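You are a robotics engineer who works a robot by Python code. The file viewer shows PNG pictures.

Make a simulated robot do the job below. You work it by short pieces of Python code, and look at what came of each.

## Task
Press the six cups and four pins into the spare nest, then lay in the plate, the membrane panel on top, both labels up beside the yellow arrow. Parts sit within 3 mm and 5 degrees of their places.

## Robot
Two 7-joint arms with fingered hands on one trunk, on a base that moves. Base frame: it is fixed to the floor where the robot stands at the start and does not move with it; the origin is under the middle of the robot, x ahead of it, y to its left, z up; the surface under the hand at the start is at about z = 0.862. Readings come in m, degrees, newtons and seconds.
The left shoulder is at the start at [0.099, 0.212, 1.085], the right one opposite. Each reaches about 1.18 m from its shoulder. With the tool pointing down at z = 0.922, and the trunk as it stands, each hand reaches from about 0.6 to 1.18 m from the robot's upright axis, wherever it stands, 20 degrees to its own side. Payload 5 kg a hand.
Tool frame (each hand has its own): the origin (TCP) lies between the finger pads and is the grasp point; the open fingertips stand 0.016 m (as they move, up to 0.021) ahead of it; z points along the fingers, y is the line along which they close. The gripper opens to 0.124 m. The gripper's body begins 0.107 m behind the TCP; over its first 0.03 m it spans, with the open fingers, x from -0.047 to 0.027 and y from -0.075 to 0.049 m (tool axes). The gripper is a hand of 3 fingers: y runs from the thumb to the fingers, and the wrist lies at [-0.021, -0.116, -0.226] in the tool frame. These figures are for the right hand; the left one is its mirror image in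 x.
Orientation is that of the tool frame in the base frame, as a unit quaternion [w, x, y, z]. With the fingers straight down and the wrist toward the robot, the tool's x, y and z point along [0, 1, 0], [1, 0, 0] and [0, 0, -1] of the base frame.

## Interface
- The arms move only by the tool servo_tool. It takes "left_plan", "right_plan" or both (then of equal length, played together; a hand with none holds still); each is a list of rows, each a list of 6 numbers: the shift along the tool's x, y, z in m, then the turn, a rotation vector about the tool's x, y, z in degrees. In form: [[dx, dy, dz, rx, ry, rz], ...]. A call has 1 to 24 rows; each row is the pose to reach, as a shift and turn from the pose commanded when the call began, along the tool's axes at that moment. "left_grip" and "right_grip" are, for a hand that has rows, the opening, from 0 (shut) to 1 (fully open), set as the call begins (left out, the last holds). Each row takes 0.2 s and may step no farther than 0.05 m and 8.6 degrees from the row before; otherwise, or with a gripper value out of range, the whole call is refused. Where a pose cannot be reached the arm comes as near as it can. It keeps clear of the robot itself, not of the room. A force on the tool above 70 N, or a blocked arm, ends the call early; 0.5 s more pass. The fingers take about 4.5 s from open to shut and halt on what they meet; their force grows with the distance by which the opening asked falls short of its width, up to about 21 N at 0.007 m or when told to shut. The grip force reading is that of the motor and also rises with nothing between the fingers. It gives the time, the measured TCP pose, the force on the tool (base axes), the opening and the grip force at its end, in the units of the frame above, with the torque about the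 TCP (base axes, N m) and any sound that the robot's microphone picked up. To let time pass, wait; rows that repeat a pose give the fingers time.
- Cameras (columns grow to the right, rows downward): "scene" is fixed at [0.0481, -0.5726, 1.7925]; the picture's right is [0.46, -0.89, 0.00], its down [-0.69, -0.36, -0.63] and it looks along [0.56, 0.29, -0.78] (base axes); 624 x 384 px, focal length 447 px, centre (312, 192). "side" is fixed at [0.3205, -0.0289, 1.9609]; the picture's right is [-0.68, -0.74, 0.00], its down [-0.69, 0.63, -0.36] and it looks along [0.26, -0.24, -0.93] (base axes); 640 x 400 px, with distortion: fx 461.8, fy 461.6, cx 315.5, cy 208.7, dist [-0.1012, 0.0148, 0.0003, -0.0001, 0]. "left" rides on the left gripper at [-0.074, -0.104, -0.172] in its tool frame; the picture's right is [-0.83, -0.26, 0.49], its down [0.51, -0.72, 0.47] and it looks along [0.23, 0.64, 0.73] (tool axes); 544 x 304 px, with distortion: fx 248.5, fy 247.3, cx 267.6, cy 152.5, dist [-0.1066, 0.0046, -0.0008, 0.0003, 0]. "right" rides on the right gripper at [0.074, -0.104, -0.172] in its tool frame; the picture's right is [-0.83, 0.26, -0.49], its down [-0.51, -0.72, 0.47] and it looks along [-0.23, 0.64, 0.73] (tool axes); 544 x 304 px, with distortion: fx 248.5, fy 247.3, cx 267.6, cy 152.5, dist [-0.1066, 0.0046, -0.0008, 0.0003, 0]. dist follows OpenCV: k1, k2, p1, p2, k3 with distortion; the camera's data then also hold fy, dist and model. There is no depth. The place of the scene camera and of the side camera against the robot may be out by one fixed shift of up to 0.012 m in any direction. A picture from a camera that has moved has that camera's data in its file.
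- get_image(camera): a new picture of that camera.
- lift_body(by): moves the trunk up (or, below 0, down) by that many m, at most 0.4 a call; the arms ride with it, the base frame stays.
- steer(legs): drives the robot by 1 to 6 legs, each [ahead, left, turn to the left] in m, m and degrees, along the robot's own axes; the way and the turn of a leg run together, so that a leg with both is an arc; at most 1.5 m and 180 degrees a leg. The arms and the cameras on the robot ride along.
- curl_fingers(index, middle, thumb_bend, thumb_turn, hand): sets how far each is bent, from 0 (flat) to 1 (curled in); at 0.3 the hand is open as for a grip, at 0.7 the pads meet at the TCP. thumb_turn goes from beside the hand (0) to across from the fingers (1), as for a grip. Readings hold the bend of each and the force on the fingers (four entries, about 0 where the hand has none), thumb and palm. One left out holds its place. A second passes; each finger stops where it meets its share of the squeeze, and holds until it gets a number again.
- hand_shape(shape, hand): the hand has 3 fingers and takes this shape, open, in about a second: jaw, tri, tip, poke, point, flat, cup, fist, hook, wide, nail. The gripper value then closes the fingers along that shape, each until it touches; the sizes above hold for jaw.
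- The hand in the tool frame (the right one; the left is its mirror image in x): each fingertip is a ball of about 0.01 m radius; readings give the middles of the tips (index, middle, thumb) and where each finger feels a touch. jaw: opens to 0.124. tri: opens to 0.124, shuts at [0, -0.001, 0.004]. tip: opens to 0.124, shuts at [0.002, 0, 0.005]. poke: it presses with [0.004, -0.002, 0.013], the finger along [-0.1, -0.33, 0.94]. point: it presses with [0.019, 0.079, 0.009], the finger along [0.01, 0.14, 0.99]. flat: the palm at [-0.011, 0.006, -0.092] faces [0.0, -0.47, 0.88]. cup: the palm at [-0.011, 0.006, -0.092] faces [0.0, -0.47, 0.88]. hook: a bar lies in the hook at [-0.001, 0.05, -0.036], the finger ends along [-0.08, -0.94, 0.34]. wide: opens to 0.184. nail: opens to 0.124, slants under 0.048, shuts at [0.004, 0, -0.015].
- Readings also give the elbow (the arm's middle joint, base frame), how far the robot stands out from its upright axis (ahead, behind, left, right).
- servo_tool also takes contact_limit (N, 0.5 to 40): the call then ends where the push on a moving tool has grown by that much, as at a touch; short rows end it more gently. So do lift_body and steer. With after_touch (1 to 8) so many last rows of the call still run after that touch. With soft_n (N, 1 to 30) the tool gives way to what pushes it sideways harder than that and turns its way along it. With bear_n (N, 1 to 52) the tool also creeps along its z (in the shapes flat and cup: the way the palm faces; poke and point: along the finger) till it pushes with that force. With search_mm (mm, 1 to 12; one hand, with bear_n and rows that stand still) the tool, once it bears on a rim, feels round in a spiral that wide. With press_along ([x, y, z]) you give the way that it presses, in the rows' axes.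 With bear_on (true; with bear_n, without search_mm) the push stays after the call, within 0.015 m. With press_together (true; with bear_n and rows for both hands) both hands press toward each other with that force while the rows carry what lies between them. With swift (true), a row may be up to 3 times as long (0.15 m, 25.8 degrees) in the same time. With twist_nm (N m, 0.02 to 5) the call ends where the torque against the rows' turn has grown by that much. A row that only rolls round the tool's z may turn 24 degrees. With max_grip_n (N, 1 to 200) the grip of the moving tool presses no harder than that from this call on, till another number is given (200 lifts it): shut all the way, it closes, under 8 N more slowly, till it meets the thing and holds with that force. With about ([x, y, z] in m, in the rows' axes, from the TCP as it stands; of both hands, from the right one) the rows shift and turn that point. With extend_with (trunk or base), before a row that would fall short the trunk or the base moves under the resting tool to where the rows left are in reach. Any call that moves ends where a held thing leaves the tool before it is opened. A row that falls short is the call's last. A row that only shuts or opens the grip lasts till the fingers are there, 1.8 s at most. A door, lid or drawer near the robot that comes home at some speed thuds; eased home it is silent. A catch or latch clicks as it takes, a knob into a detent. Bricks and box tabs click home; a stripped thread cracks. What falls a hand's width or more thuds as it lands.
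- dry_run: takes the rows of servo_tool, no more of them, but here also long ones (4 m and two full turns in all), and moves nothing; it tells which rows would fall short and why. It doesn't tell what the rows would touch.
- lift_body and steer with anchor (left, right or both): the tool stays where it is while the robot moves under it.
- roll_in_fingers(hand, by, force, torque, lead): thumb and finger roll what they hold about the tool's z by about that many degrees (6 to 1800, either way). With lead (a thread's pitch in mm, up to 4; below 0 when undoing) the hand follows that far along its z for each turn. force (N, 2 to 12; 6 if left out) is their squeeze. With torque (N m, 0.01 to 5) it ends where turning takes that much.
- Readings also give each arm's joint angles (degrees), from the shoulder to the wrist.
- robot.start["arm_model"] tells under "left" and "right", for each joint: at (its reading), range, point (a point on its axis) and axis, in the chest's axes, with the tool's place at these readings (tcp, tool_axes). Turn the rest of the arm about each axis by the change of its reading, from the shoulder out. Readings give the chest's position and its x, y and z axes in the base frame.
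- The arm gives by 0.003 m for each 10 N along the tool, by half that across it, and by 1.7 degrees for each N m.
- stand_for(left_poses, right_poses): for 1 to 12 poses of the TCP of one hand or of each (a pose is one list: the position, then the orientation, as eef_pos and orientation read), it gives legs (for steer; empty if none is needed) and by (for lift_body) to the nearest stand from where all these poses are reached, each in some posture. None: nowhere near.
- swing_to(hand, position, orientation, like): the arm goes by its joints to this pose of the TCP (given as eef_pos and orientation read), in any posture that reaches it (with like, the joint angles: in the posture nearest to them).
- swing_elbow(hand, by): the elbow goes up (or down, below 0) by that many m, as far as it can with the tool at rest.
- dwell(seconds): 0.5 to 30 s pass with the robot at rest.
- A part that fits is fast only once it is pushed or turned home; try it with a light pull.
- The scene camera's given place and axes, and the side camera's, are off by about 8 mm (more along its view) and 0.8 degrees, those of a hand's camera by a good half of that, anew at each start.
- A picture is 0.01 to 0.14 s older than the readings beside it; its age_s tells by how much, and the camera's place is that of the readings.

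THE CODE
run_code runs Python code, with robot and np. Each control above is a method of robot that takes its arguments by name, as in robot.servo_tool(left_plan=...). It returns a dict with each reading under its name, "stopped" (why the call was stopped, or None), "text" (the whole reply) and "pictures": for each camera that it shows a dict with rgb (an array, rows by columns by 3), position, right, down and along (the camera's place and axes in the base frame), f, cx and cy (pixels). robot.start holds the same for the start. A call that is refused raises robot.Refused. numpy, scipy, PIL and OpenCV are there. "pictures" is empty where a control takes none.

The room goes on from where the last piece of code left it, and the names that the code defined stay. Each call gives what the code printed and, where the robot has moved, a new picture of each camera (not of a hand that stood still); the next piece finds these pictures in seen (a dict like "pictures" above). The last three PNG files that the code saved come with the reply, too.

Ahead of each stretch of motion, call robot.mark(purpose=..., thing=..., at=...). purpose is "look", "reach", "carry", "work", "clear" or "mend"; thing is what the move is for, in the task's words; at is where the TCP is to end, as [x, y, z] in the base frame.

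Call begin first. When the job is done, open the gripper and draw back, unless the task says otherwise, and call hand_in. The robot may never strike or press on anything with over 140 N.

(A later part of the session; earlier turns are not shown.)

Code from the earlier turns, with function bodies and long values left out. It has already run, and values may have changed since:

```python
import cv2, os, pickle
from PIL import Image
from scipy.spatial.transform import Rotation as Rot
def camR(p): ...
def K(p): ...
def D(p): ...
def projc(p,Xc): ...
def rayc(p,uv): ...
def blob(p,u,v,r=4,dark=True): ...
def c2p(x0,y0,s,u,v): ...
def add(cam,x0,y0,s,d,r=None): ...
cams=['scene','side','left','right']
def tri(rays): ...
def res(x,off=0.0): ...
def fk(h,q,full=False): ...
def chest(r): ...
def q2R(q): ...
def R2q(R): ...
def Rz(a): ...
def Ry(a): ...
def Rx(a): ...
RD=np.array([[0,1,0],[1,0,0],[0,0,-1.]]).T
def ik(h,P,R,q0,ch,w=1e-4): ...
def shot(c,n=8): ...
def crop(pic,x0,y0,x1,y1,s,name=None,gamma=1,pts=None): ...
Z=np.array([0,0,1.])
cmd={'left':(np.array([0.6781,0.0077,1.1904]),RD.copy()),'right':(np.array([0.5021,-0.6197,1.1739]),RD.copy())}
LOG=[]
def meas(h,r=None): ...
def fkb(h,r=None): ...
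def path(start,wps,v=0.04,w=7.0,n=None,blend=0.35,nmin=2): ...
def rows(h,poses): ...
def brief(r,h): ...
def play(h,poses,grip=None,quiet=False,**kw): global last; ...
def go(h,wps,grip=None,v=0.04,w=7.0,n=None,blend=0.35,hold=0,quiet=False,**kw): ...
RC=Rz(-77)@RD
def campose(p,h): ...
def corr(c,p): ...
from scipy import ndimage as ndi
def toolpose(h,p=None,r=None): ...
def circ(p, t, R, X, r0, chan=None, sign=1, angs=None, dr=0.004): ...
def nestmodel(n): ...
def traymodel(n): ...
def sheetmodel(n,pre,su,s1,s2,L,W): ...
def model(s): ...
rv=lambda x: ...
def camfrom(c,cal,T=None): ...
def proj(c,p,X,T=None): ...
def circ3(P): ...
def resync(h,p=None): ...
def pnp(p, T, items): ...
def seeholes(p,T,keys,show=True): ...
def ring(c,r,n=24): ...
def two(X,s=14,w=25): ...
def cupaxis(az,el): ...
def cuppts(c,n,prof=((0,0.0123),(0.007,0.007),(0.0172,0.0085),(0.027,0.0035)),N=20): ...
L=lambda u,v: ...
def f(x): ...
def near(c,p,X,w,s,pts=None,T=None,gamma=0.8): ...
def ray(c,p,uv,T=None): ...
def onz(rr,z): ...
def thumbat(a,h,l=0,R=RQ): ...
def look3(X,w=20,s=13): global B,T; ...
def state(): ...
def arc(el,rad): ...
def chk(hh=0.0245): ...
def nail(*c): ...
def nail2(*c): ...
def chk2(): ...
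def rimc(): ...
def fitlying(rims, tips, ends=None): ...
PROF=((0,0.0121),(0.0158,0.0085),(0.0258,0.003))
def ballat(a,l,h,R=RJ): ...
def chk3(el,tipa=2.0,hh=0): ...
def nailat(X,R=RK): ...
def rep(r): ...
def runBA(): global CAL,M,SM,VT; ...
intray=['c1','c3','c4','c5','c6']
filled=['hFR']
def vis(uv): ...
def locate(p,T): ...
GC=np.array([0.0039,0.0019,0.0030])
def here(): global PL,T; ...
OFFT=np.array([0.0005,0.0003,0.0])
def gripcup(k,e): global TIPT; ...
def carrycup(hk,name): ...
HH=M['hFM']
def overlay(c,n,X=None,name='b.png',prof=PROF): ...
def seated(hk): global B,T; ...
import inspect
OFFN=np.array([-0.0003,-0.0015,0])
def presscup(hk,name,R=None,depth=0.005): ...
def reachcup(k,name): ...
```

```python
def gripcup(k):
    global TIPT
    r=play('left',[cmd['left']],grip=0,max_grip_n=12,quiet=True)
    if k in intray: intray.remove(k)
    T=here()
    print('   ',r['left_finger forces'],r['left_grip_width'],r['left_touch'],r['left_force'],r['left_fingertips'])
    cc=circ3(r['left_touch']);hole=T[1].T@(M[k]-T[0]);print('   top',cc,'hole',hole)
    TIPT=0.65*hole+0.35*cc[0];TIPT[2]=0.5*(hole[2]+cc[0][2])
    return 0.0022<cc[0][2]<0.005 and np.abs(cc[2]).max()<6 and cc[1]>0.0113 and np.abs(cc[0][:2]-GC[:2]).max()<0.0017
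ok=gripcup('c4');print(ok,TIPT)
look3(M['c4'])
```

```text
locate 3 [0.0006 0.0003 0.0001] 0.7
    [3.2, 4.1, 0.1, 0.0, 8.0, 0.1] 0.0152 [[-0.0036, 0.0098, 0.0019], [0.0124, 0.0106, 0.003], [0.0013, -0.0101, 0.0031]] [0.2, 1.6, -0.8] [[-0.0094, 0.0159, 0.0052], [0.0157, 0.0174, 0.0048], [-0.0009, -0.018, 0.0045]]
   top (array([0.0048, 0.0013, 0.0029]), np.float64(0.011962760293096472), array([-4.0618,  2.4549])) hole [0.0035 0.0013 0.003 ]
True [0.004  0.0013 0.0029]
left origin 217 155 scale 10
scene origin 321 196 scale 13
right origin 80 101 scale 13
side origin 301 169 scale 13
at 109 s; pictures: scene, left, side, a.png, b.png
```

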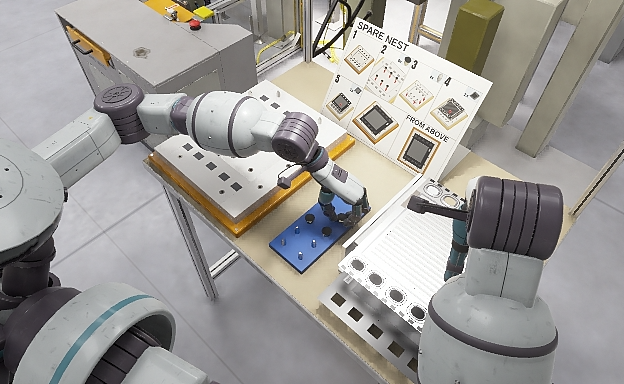

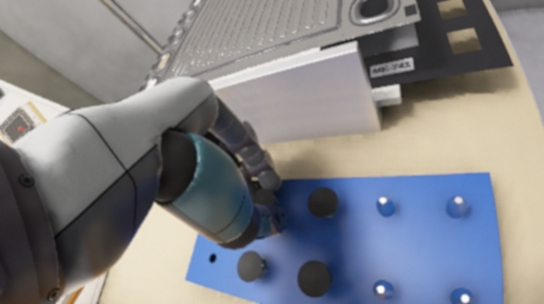

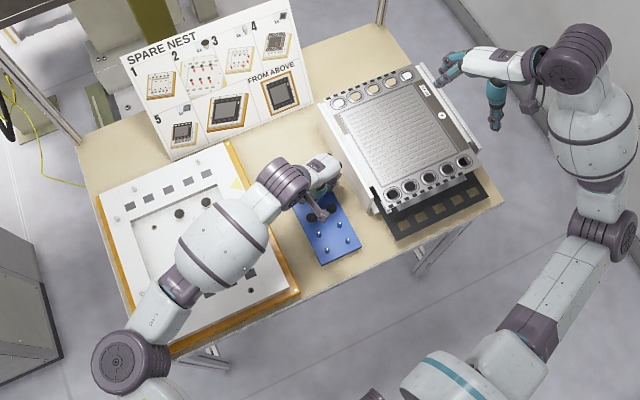

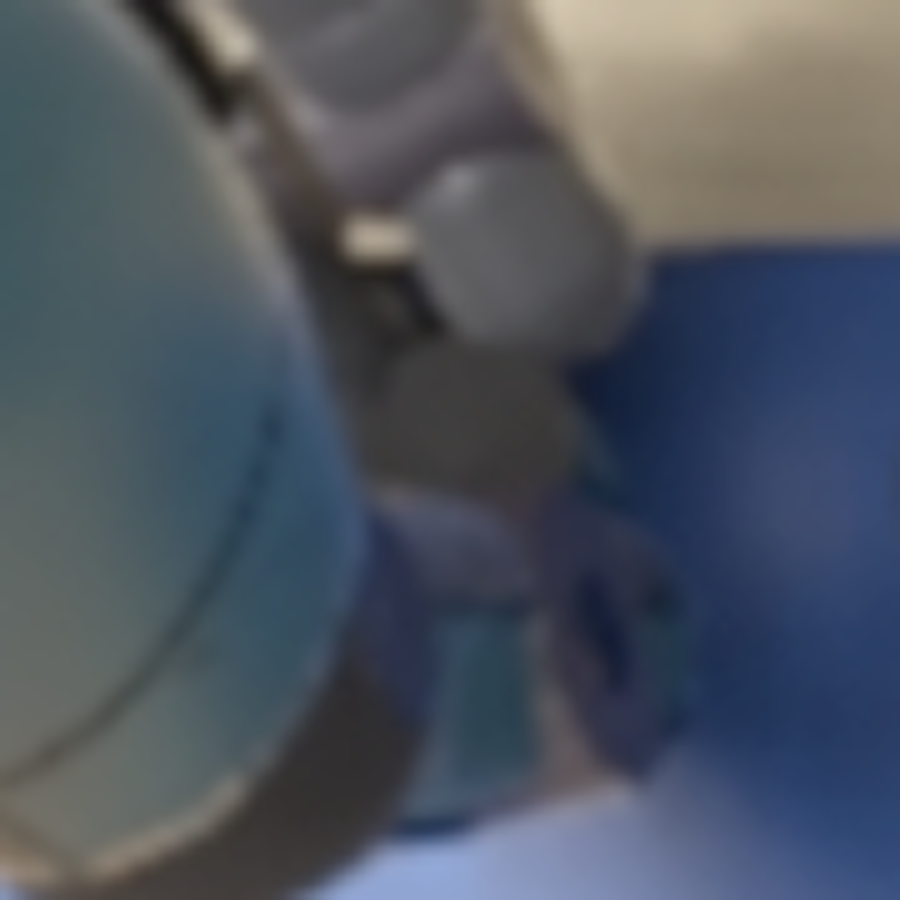

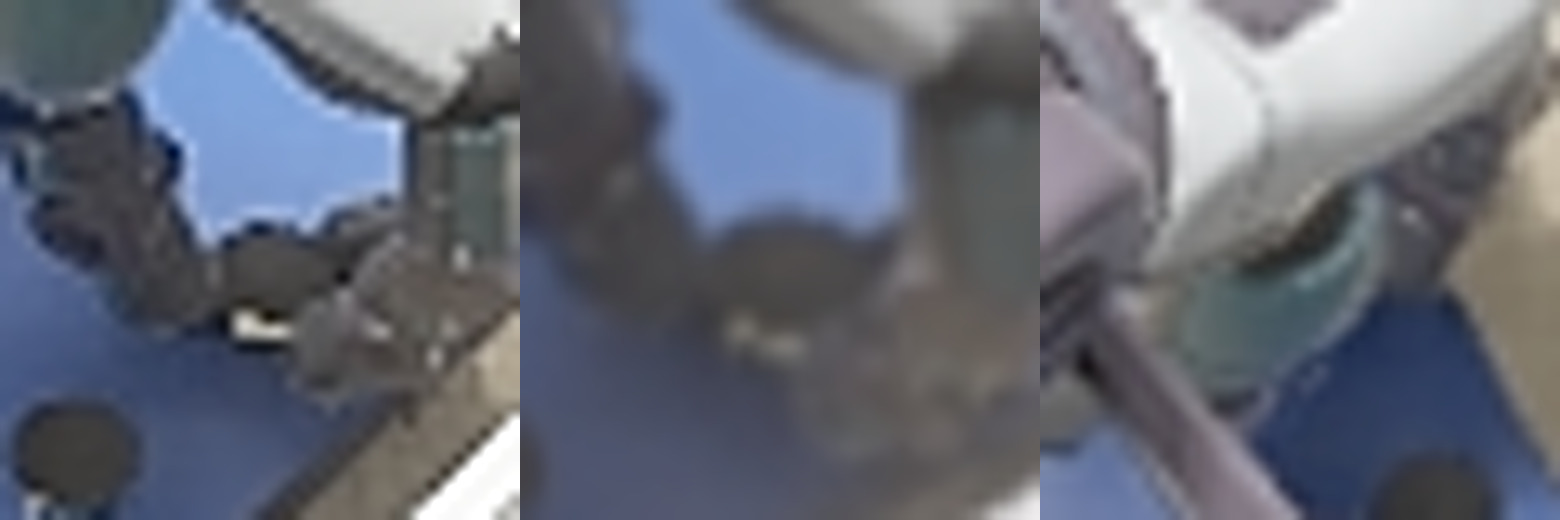

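```python
def carrycup(hk,name,RN=RC):
    global HH
    HH=M[hk]
    seat=M[hk]+[0,0,0.0165]-RN@TIPT
    robot.mark(purpose='carry',thing=name,at=[float(v) for v in seat])
    seat=seat+OFFN
    p0=cmd['left'][0];d=np.r_[(seat-p0)[:2],0]
    ps=[(p0+[0,0,z],RC) for z in(0.003,0.009,0.02)]
    q=path(ps[-1],[(np.r_[(p0+0.03*d)[:2],0.945],RC),(np.r_[(p0+0.25*d)[:2],0.968],RC),(np.r_[(p0+0.95*d)[:2],0.964],RN),(seat+[0,0,0.022],RN)],v=0.036,blend=0.5)
    ps+=q+[(seat+[0,0,z],RN) for z in(0.016,0.0125)]
    print(len(ps))
    if len(ps)>24:
        r=play('left',ps[:3],quiet=True);ps=ps[3:]
    r=play('left',ps,quiet=True)
    if r['stopped']: return None
    T=here();cc=circ3(r['left_touch']);e=T[1].T@(M[hk]-T[0])-TIPT-[0,0,0.0263]
    print('   ',r['left_finger forces'],r['left_grip_width'],r['left_touch'],r['left_force'],r['left_fingertips'])
    print('   top',cc,'hole - tip',e,'cmd-actual',cmd['left'][0]-T[0]);return e
RN=Rz(-102)@RD
e=carrycup('hFL','cup 3',RN)
look3(M['hFL']+[0,0,0.015])
```

```text
20
   locate 1 [ 0.001   0.0023 -0.0006] 1.0
    [3.5, 7.9, 0.1, 0.0, 9.2, 0.0] 0.013 [[-0.0026, 0.0104, 0.0019], [0.0114, 0.0109, 0.0043], [0.002, -0.0078, 0.0029]] [-0.5, 0.8, 0.4] [[-0.009, 0.0131, 0.0045], [0.0159, 0.0157, 0.0047], [0.0002, -0.016, 0.0027]]
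   top (array([0.0047, 0.0026, 0.0032]), np.float64(0.010704159027306625), array([-9.8457,  0.6596])) hole - tip [ 0.0008 -0.0001  0.0009] cmd-actual [ 0.0005 -0.0015  0.0018]
left origin 223 162 scale 10
scene origin 233 94 scale 13
right origin 11 0 scale 13
side origin 130 205 scale 13
at 113 s; pictures: scene, left, side, a.png, b.png
```

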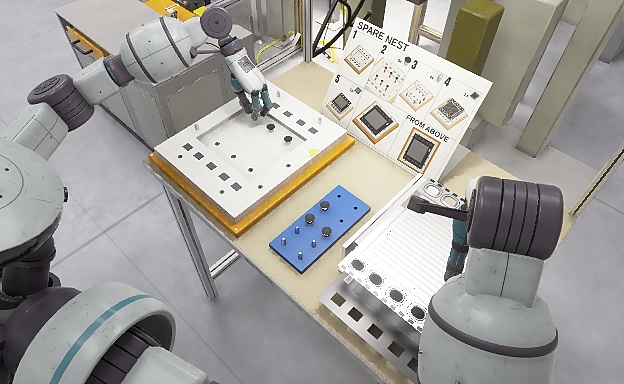

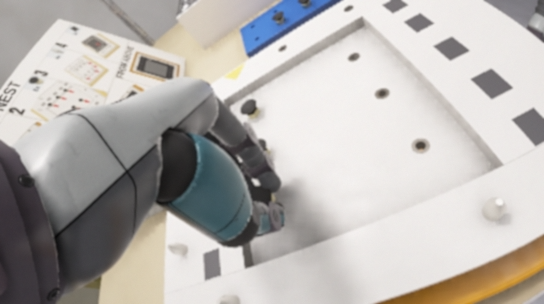

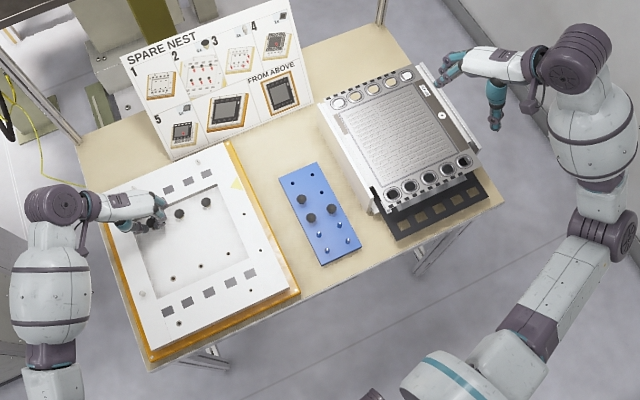

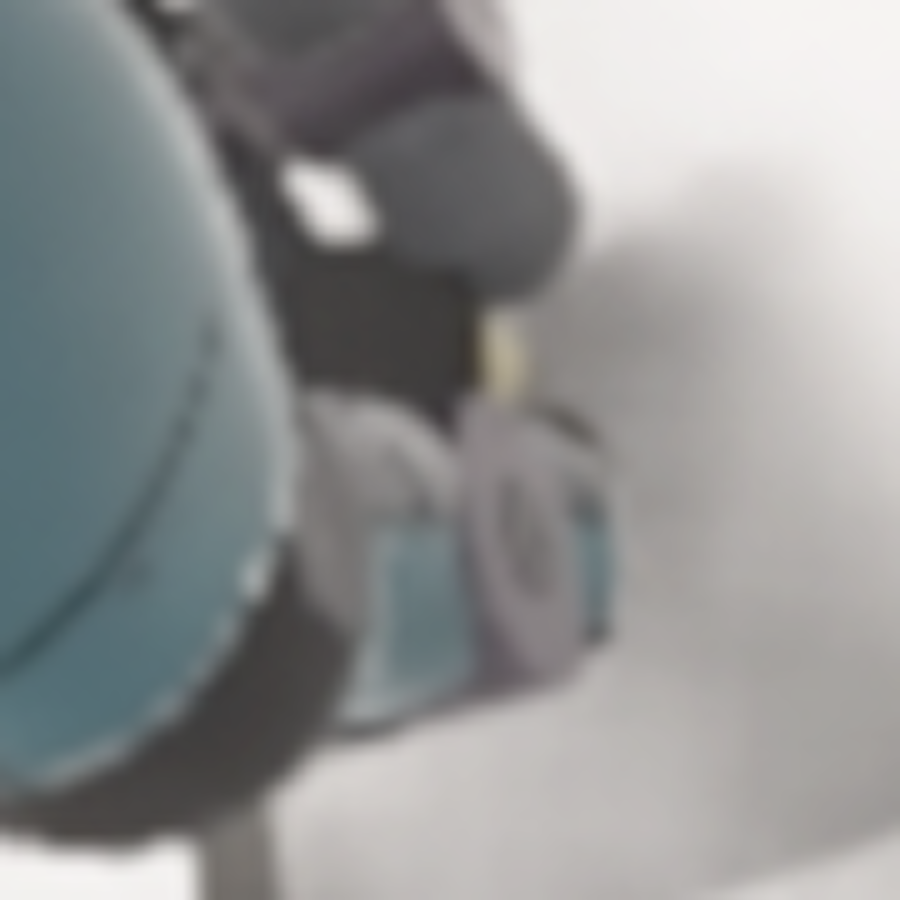

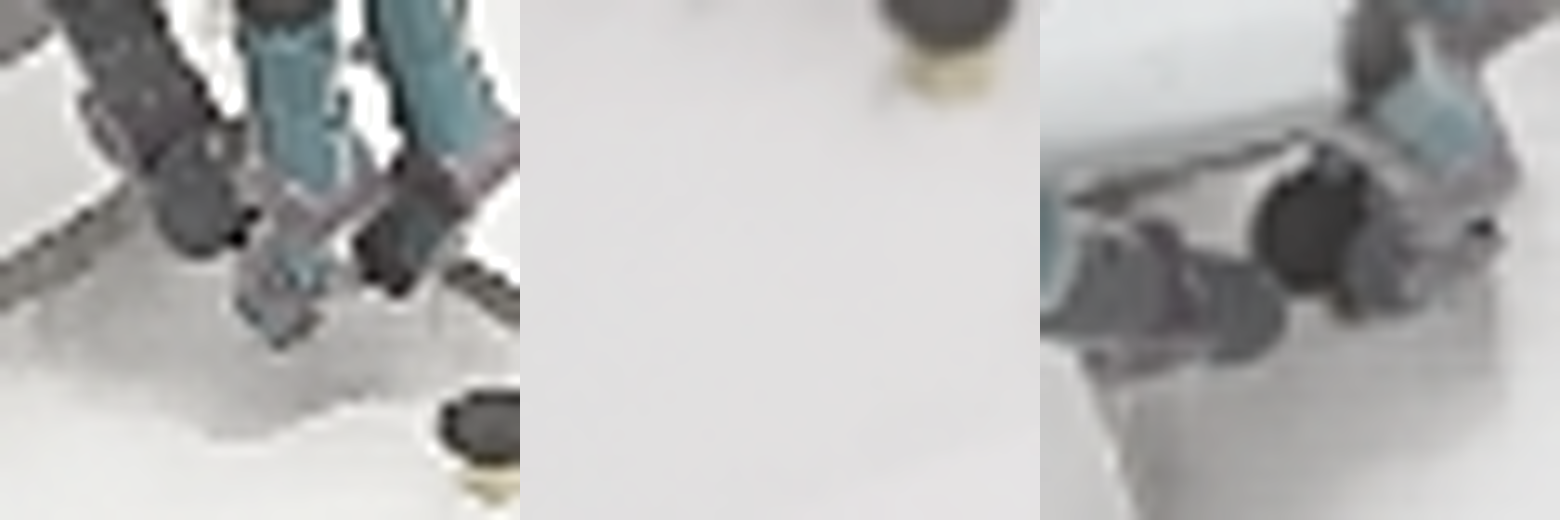

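```python
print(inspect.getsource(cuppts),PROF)
T=here()
B={c:shot(c,12) for c in cams}
def ov3(c,n,X=None,name='b.png',show=True,g=0.55):
    n=np.array(n,float);n/=np.linalg.norm(n)
    pts=np.vstack([cuppts(T[0]+T[1]@np.array(c),-T[1]@n,PROF),ring(HH,0.0045)]);X=HH+[0,0,0.02] if X is None else X
    rowsI=[]
    for P in (None,pts):
        rowsI.append(np.hstack([near('scene',B['scene'],X,13,20,P,None,g),near('side',B['side'],X,13,20,P,None,g),near('left',B['left'],X,26,10,P,T,g)]))
    Image.fromarray(np.vstack(rowsI)).save(name)
ov3([0.0047,0.003,0.0],[0,0,1])
im=B['left']['f32'][175:230,238:293];im=np.clip((im-30)/(110-30),0,1)*255
Image.fromarray(cv2.resize(im.astype(np.uint8),None,fx=16,fy=16,interpolation=cv2.INTER_CUBIC)).save('a.png')
```

```text
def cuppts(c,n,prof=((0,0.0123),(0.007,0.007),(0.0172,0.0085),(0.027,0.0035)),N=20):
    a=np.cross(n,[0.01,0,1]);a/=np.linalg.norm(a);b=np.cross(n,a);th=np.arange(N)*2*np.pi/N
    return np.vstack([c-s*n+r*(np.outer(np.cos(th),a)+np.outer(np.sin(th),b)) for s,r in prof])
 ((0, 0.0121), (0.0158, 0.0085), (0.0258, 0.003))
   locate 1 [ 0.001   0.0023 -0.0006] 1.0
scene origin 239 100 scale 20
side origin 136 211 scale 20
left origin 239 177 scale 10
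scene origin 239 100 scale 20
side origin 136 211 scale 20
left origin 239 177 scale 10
at 113 s; pictures: b.png, a.png
```

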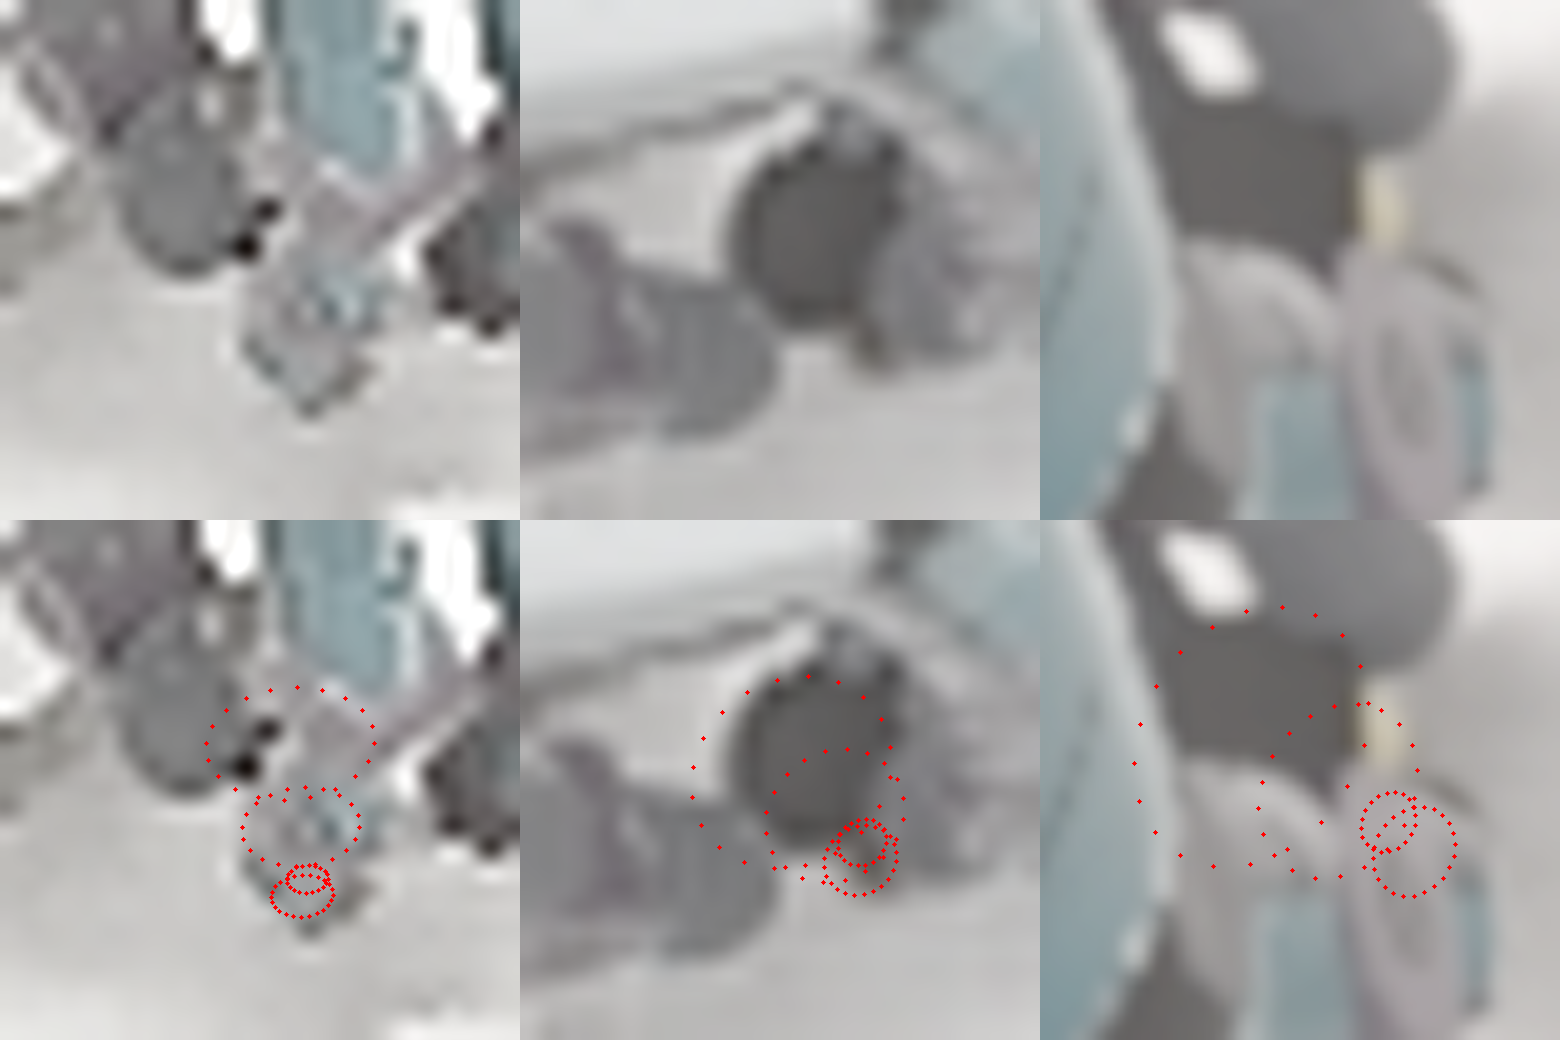

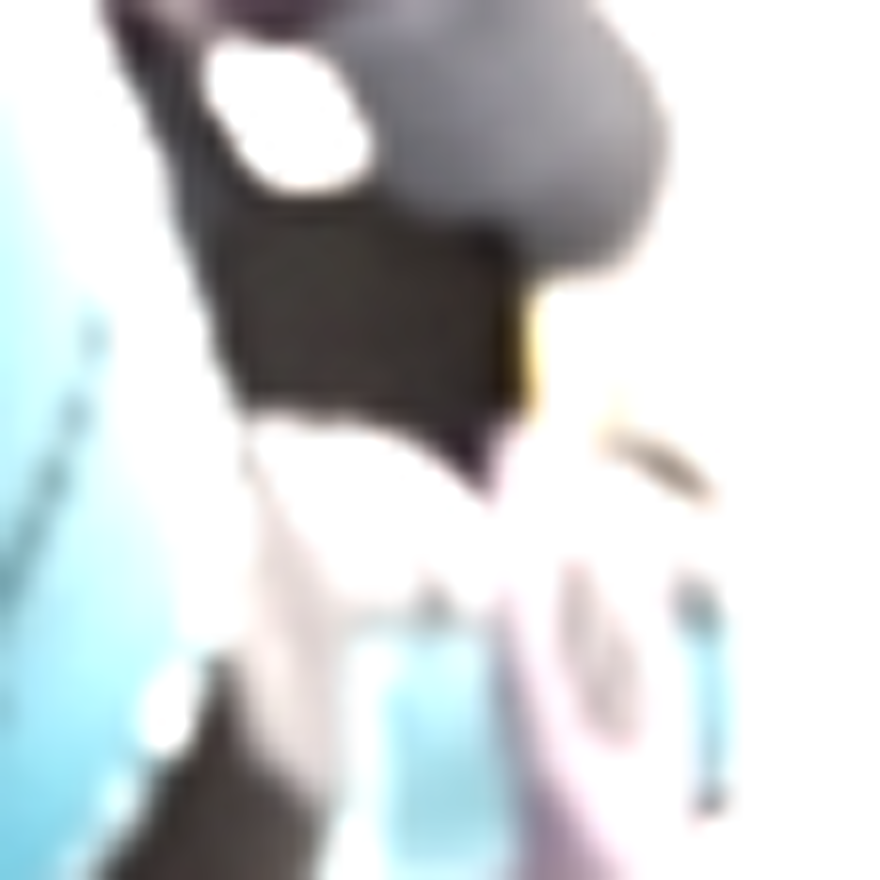

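```python
for i in range(59,68):
    l=LOG[i];c,R=l['cmd']['left']
    print(i,l['time_s'],'hole in cmd tool',R.T@(M['hFM']-c),'up',R.T@Z,l['left_grip_width'],l['left_force'],l['left_finger forces'],l.get('left_touch'),l['left_fingertips'])
p=B['left'];T0=toolpose('left',p)
ks=['hNL','hNM','hNR','pRF','pRN','sN1','sN2','sN3','sN4','sN5','sF1']
pts=np.vstack([M[k] for k in ks]+[ring(M[k]+[0,0,0.0165],0.0121) for k in('hFR','hFM')]+[ring(M['hFL'],0.0045)])
crop(p,180,0,544,304,4,'a.png',pts=proj('left',p,pts,T))
```

```text
59 88.0 hole in cmd tool [ 0.1731 -0.2329 -0.0028] up [ 0.  0. -1.] 0.0143 [-0.4, 1.8, -0.9] [3.8, 2.5, 0.1, 0.0, 7.5, 0.1] [[-0.0027, 0.0079, 0.0004], [0.0132, 0.0101, 0.0002], [0.0015, -0.0126, 0.0032]] [[-0.008, 0.0113, 0.0048], [0.0161, 0.0154, 0.004], [0.0, -0.0207, 0.0034]]
60 92.0 hole in cmd tool [0.0052 0.0022 0.0309] up [ 0.  0. -1.] 0.0116 [-0.3, -0.3, -0.3] [4.6, 10.0, 0.1, 0.0, 9.7, 0.0] [[-0.0025, 0.0073, -0.0005], [0.0116, 0.0109, 0.0037], [0.0024, -0.0091, 0.0027]] [[-0.0075, 0.0083, 0.0043], [0.0159, 0.0166, 0.005], [-0.0002, -0.0161, 0.0035]]
61 93.8 hole in cmd tool [0.0047 0.0088 0.0304] up [-0.     -0.1736 -0.9848] 0.0097 [0.0, 0.1, 0.4] [3.2, 10.4, 0.0, 0.1, 9.7, 0.0] [[-0.0022, 0.0077, -0.0008], [0.012, 0.0113, 0.0046], [0.0025, -0.009, 0.0031]] [[-0.0092, 0.0079, 0.0042], [0.0159, 0.0166, 0.005], [0.0017, -0.0169, 0.0031]]
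62 95.1 hole in cmd tool [0.0051 0.0067 0.0215] up [ 0.     -0.1736 -0.9848] 0.012 [1.1, 0.2, 4.3] [1.7, 10.0, 0.1, 0.0, 10.0, 0.0] [[-0.0015, 0.006, 0.0042], [0.0116, 0.0091, 0.004], [0.0029, -0.0086, 0.002]] [[-0.0089, 0.0079, 0.0025], [0.0159, 0.0152, 0.0045], [0.0017, -0.0169, 0.0031]]
63 96.1 hole in cmd tool [0.0044 0.0099 0.0275] up [ 0.     -0.1736 -0.9848] 0.0111 [0.0, 0.3, 0.6] [2.5, 9.0, 0.0, 0.1, 7.5, 0.0] [[-0.0017, 0.0073, 0.0009], [0.0118, 0.0113, 0.0035], [0.0026, -0.009, 0.0028]] [[-0.0083, 0.0095, 0.0042], [0.0163, 0.0158, 0.0049], [0.0017, -0.0169, 0.0031]]
64 97.4 hole in cmd tool [0.0054 0.0093 0.0216] up [ 0.     -0.1736 -0.9848] 0.0111 [1.4, -0.4, 3.1] [2.1, 9.6, 0.1, 0.1, 8.6, 0.1] [[-0.0018, 0.0069, 0.0054], [0.0125, 0.0111, 0.0043], [0.0031, -0.009, 0.0029]] [[-0.0075, 0.0083, 0.0047], [0.0163, 0.0158, 0.0049], [0.0017, -0.0169, 0.0031]]
65 98.5 hole in cmd tool [0.004  0.0091 0.0196] up [ 0.     -0.1736 -0.9848] 0.0107 [0.0, -2.0, 1.4] [3.5, 10.7, 0.0, 0.1, 8.5, 0.1] [[-0.0012, 0.0074, 0.0045], [0.0119, 0.0111, 0.0037], [0.004, -0.0093, 0.0034]] [[-0.0092, 0.0076, 0.004], [0.0163, 0.0158, 0.0049], [0.0017, -0.0169, 0.0031]]
66 99.6 hole in cmd tool [0.0036 0.0066 0.0172] up [ 0.     -0.1736 -0.9848] 0.0118 [-1.3, 0.6, 3.0] [4.7, 10.7, 0.1, 0.0, 11.3, 0.1] [[-0.0011, 0.0071, 0.0036], [0.0116, 0.0114, 0.0042], [0.0034, -0.0091, 0.002]] [[-0.008, 0.0078, 0.004], [0.0149, 0.0161, 0.0049], [0.0017, -0.0169, 0.0031]]
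67 100.9 hole in cmd tool [0.0036 0.0046 0.0198] up [ 0.     -0.0523 -0.9986] 0.0336 [-0.7, -0.2, 0.1] [0.0, 0.0, 0.0, 0.1, 0.0, 0.0] None [[-0.0088, 0.0268, 0.0056], [0.0159, 0.0259, 0.0057], [0.0007, -0.0261, 0.0022]]
at 113 s; pictures: a.png
```

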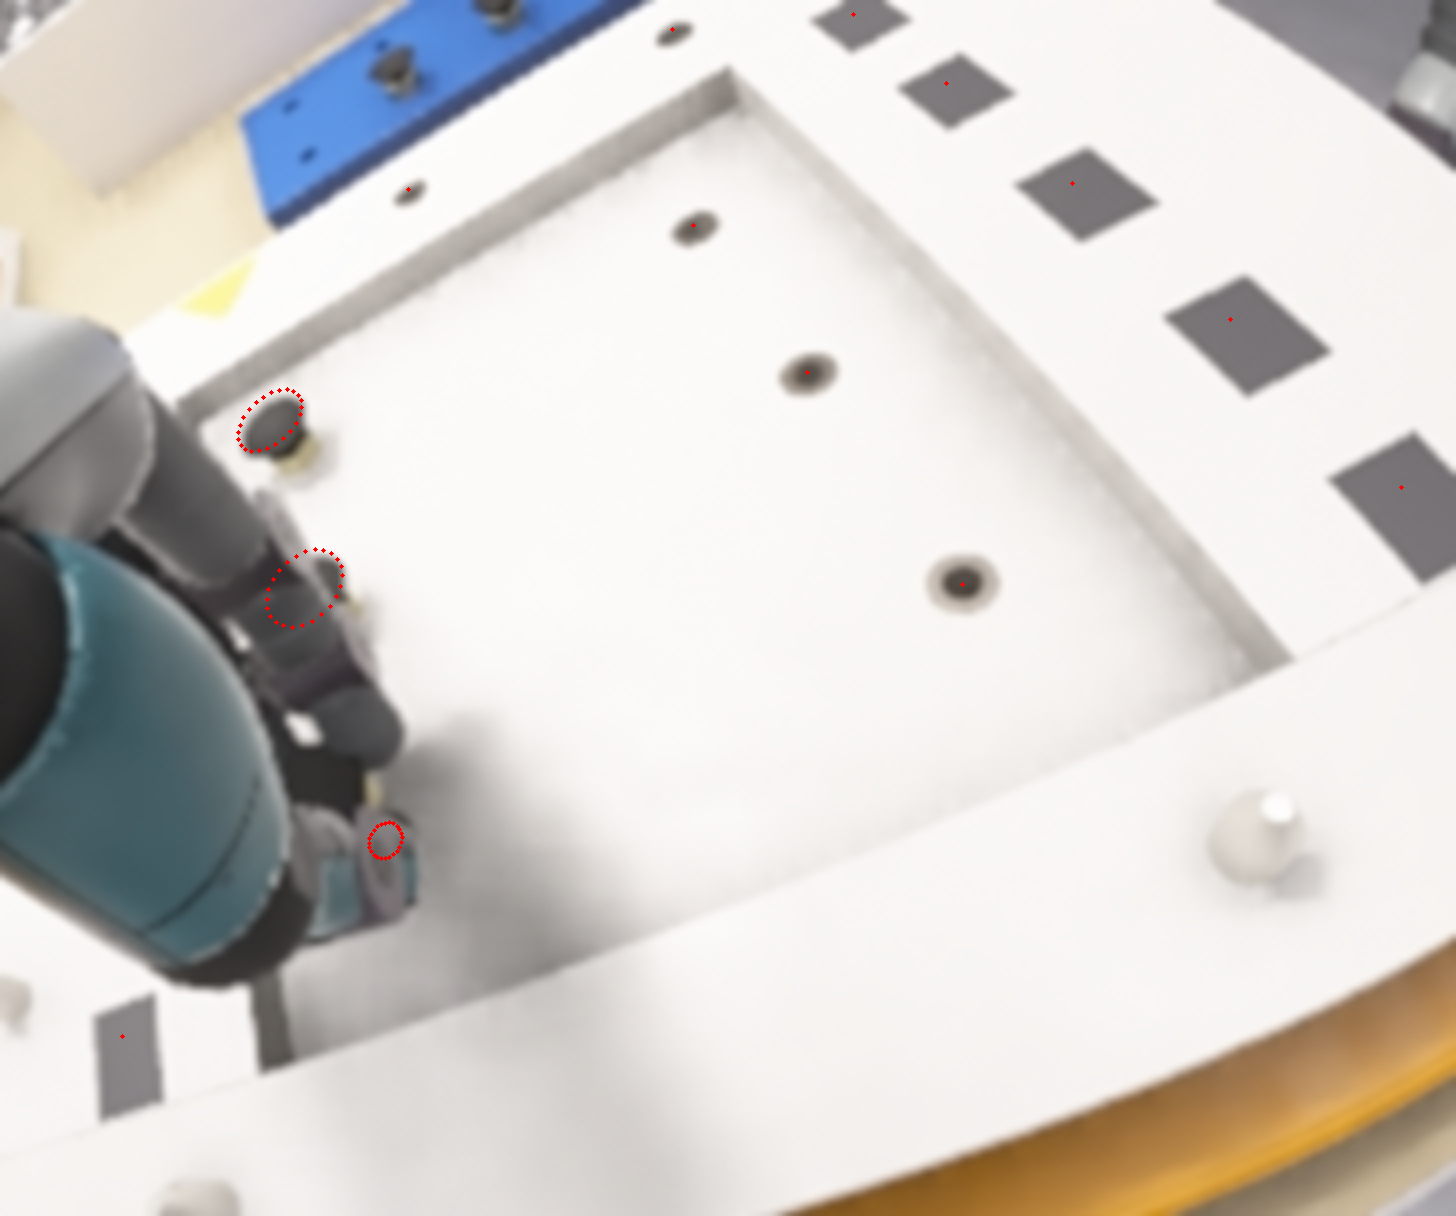

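```python
def locate(p,T,lim=0.40,quiet=False):
    t,R=camfrom('left',CAL['left'],T);items=[];nm=[]
    for k in intray:
        if vis(projc(p,(M[k]-t)@R)[0]) and np.linalg.norm(M[k]-t)<0.27:
            c,r0,uv,e=circ(p,t,R,M[k],0.0123,2)
            if e<0.2:items.append((M[k],uv,0.3));nm.append(k)
    for k in['hFL','hFM','hFR','hNL','hNM','hNR','pRF','pRN','pNR','pNL']:
        if k in filled or (M[k]-t)@R[:,2]<0.05 or np.linalg.norm(M[k]-t)>lim or not vis(projc(p,(M[k]-t)@R)[0]):continue
        a=circ(p,t,R,M[k],0.005,None,dr=0.0035)
        if a[3]<0.3 and np.linalg.norm(a[0]-M[k])<0.005:
            # darkness-weighted centre
            u,v=a[2];w=int(0.011*248/np.linalg.norm(M[k]-t))+2;x0,y0=max(0,int(round(u))-w),max(0,int(round(v))-w)
            g=p['f32'].mean(2)[y0:int(round(v))+w+1,x0:int(round(u))+w+1];bg=np.percentile(g,70);wt=np.clip((bg-g)/bg-0.04,0,0.12)
            cy,cx=ndi.center_of_mass(wt);uv=np.array([x0+cx,y0+cy])
            if np.abs(uv-a[2]).max()>1.0: uv=a[2]
            items.append((M[k],uv,0.35));nm.append(k)
    if not items: print('no features');return T
    T2,e=pnp(p,T,items)
    if not quiet:print('   locate',nm,(T2[0]-T[0]).round(4),np.degrees(Rot.from_matrix(T2[1]@T[1].T).as_rotvec()).round(2),e.round(1))
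    return T2
T=here();print(T[1].T@(HH-T[0]),'raw',toolpose('left',PL)[1].T@(HH-toolpose('left',PL)[0]),'cmd',cmd['left'][1].T@(HH-cmd['left'][0]))
t,R=camfrom('side',CAL['side'],None)
for k in('hFR','hFM'):
    for an in(None,np.arange(40,170,6)):
        a=circ(B['side'],t,R,M[k]+[0,0,0.0165],0.012,None,angs=an);print(k,a[0]-M[k],a[1:])
for k in('hNL','hNM','hNR'):
    a=circ(B['side'],t,R,M[k],0.005,None);print(k,a[0]-M[k],a[1:])
a=circ(B['side'],t,R,HH+[0.001,-0.004,0.030],0.012,None,angs=np.arange(10,150,6));print(a[0]-HH,a[1:])
im=B['side']['f32'][205:242,130:190];Image.fromarray(cv2.resize((255*(im/255)**0.7).astype(np.uint8),None,fx=24,fy=24,interpolation=cv2.INTER_CUBIC)).save('a.png')
```

```text
   locate ['hNL', 'hNM', 'hNR'] [ 0.0009  0.0018 -0.0001] [-0.02 -0.   -0.02] [ 0.6  2.6 -0.2  0.2 -0.6 -1. ]
[0.0048 0.0008 0.0307] raw [ 0.0053 -0.0012  0.0308] cmd [ 0.0039 -0.0002  0.0319]
hFR [-0.0012 -0.0002  0.0165] (np.float64(0.012161738223332328), array([205.4392, 201.8193]), np.float64(0.30857082148651965))
hFR [-0.0011 -0.0045  0.0165] (np.float64(0.015443270568432216), array([206.7888, 200.6714]), np.float64(0.12164759834911061))
hFM [-0.0017 -0.0019  0.0165] (np.float64(0.01201800906932827), array([178.8351, 213.3299]), np.float64(0.35542637965665924))
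hFM [-0.0013 -0.0033  0.0165] (np.float64(0.013290079881773335), array([179.1953, 212.877 ]), np.float64(0.28813074980674636))
hNL [-0.     -0.0027  0.    ] (np.float64(0.004106212827056146), array([172.3462, 278.1405]), np.float64(0.3261627797806728))
hNM [-0.0001 -0.0025  0.    ] (np.float64(0.0026855196531900705), array([200.4542, 265.5976]), np.float64(0.3103307407345782))
hNR [ 0.0005 -0.0016  0.    ] (np.float64(0.0033975710044266082), array([227.9065, 253.1073]), np.float64(0.178364405588977))
[ 0.0002 -0.0054  0.03  ] (np.float64(0.011202358648082836), array([150.1849, 222.0117]), np.float64(0.2699039034829058))
at 113 s; pictures: a.png
```

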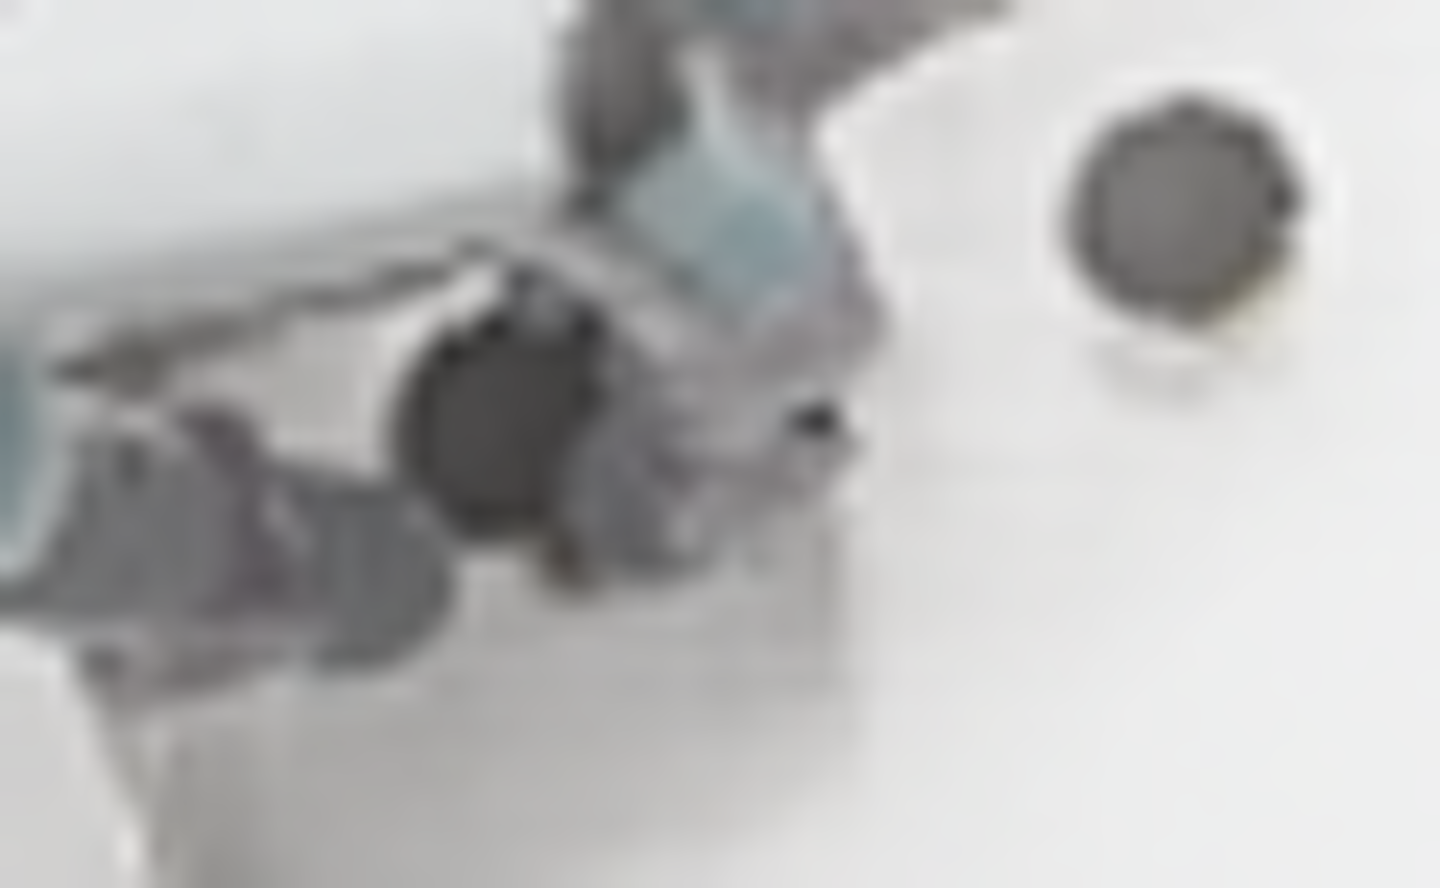

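```python
ov3([0.0052,0.0033,0.0003],[0,0.25,1])
im=B['left']['f32'][180:215,255:290];y=(im[:,:,0]+im[:,:,1])/2-im[:,:,2]
np.set_printoptions(linewidth=200);print(y[8:26,13:28].round(0).astype(int))
```

```text
scene origin 239 100 scale 20
side origin 136 211 scale 20
left origin 240 177 scale 10
scene origin 239 100 scale 20
side origin 136 211 scale 20
left origin 240 177 scale 10
[[-1 -1 -1 -1 -1  0  0  0  0  1  2  3  4  4  5]
 [ 0  0  0  0  0 -1  0  0  1  2  2  3  4  4  5]
 [ 1  1  1  1  0  0  0  1  2  2  3  4  4  4  5]
 [ 2  2  2  2  2  2  2  2  3  3  4  4  4  5  5]
 [ 2  3  4  5  5  5  4  3  4  4  4  4  4  5  5]
 [ 3  4  7  9 10  9  7  5  4  5  4  4  5  4  5]
 [ 3  5  9 14 16 14 10  7  5  5  5  5  4  4  4]
 [ 3  6 11 18 21 19 14 10  7  6  5  5  5  4  4]
 [ 3  6 13 20 25 24 19 13  9  6  5  5  5  4  4]
 [ 3  6 13 21 28 28 24 17 10  7  5  5  5  5  4]
 [ 3  6 12 21 28 30 26 19 12  7  5  5  4  4  4]
 [ 2  5 11 20 27 29 26 19 12  7  5  5  4  4  4]
 [ 1  3  9 16 22 25 22 16 11  7  5  5  5  4  4]
 [ 0  2  5 11 15 18 16 12  9  6  5  5  5  4  4]
 [ 0  1  3  6  9 11 10  8  6  6  5  5  5  5  4]
 [ 0  1  2  3  5  5  6  5  5  5  5  5  5  5  4]
 [ 0  1  1  2  3  3  3  3  3  4  4  5  6  5  4]
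 [ 1  1  1  1  2  2  2  2  2  2  3  4  5  5  5]]
at 113 s; pictures: b.png
```

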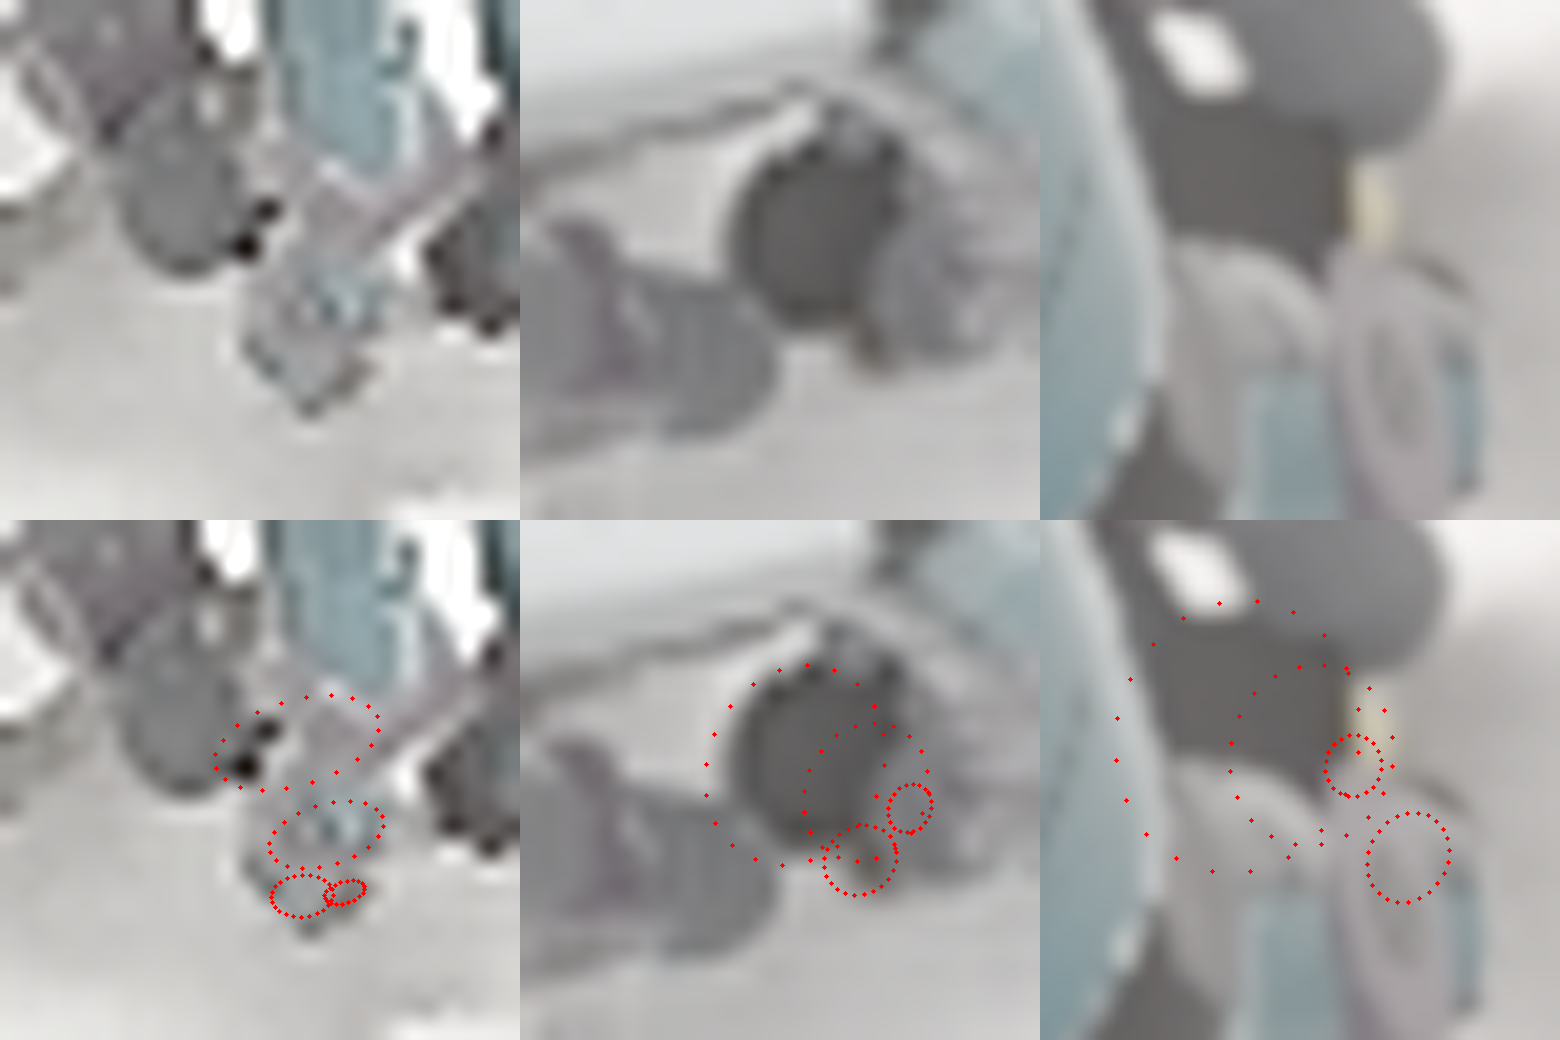

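```python
def st(r):
    global T
    T=locate(shot('left',3),toolpose('left',r['pictures']['left']) if 'left' in r.get('pictures',{}) else toolpose('left',shot('left',1)),quiet=True)
    print(r['time_s'],r['stopped'],r.get('heard'),'F tool',(T[1].T@np.array(r['left_force'])).round(1),r['left_finger forces'],r['left_grip_width'],r.get('left_touch'))
    print('    hole in tool',T[1].T@(HH-T[0]),'cmd-actual',cmd['left'][0]-T[0],'z',T[0][2].round(4))
tip=np.array([0.0048,0.0088,0.0258]);R1=RN@Rx(10);off=cmd['left'][0]-T[0]
P=lambda z,R=R1,tip=tip:(HH+[0,0,z]+off-R@tip,R)
r=go('left',[P(0.002)],quiet=True,n=2);st(r)
off=cmd['left'][0]-T[0]
r=play('left',[P(0.001),P(-0.002),P(-0.005)],quiet=True);st(r)
B={c:shot(c,8) for c in cams};ov3([0.0052,0.0033,0.0003],[0,0.22,1])
```

```text
114.3 None None F tool [-0.7  1.1  1.1] [3.5, 8.1, 0.0, 0.0, 9.4, 0.1] 0.013 [[-0.003, 0.011, 0.0022], [0.0116, 0.0106, 0.0036], [0.0016, -0.0077, 0.0035]]
    hole in tool [0.0042 0.0098 0.0278] cmd-actual [-0.0001 -0.0016  0.0011] z 0.9273
115.3 None None F tool [-1.6 -0.  -0.4] [2.3, 6.7, 0.0, 0.0, 6.6, 0.1] 0.0131 [[-0.0023, 0.011, 0.0031], [0.0117, 0.0116, 0.0027], [0.0016, -0.0081, 0.0036]]
    hole in tool [0.0046 0.0091 0.0217] cmd-actual [-0.0005 -0.0027  0.0001] z 0.9212
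scene origin 239 100 scale 20
side origin 136 211 scale 20
left origin 233 170 scale 10
scene origin 239 100 scale 20
side origin 136 211 scale 20
left origin 233 170 scale 10
at 115 s; pictures: scene, left, side, b.png
```

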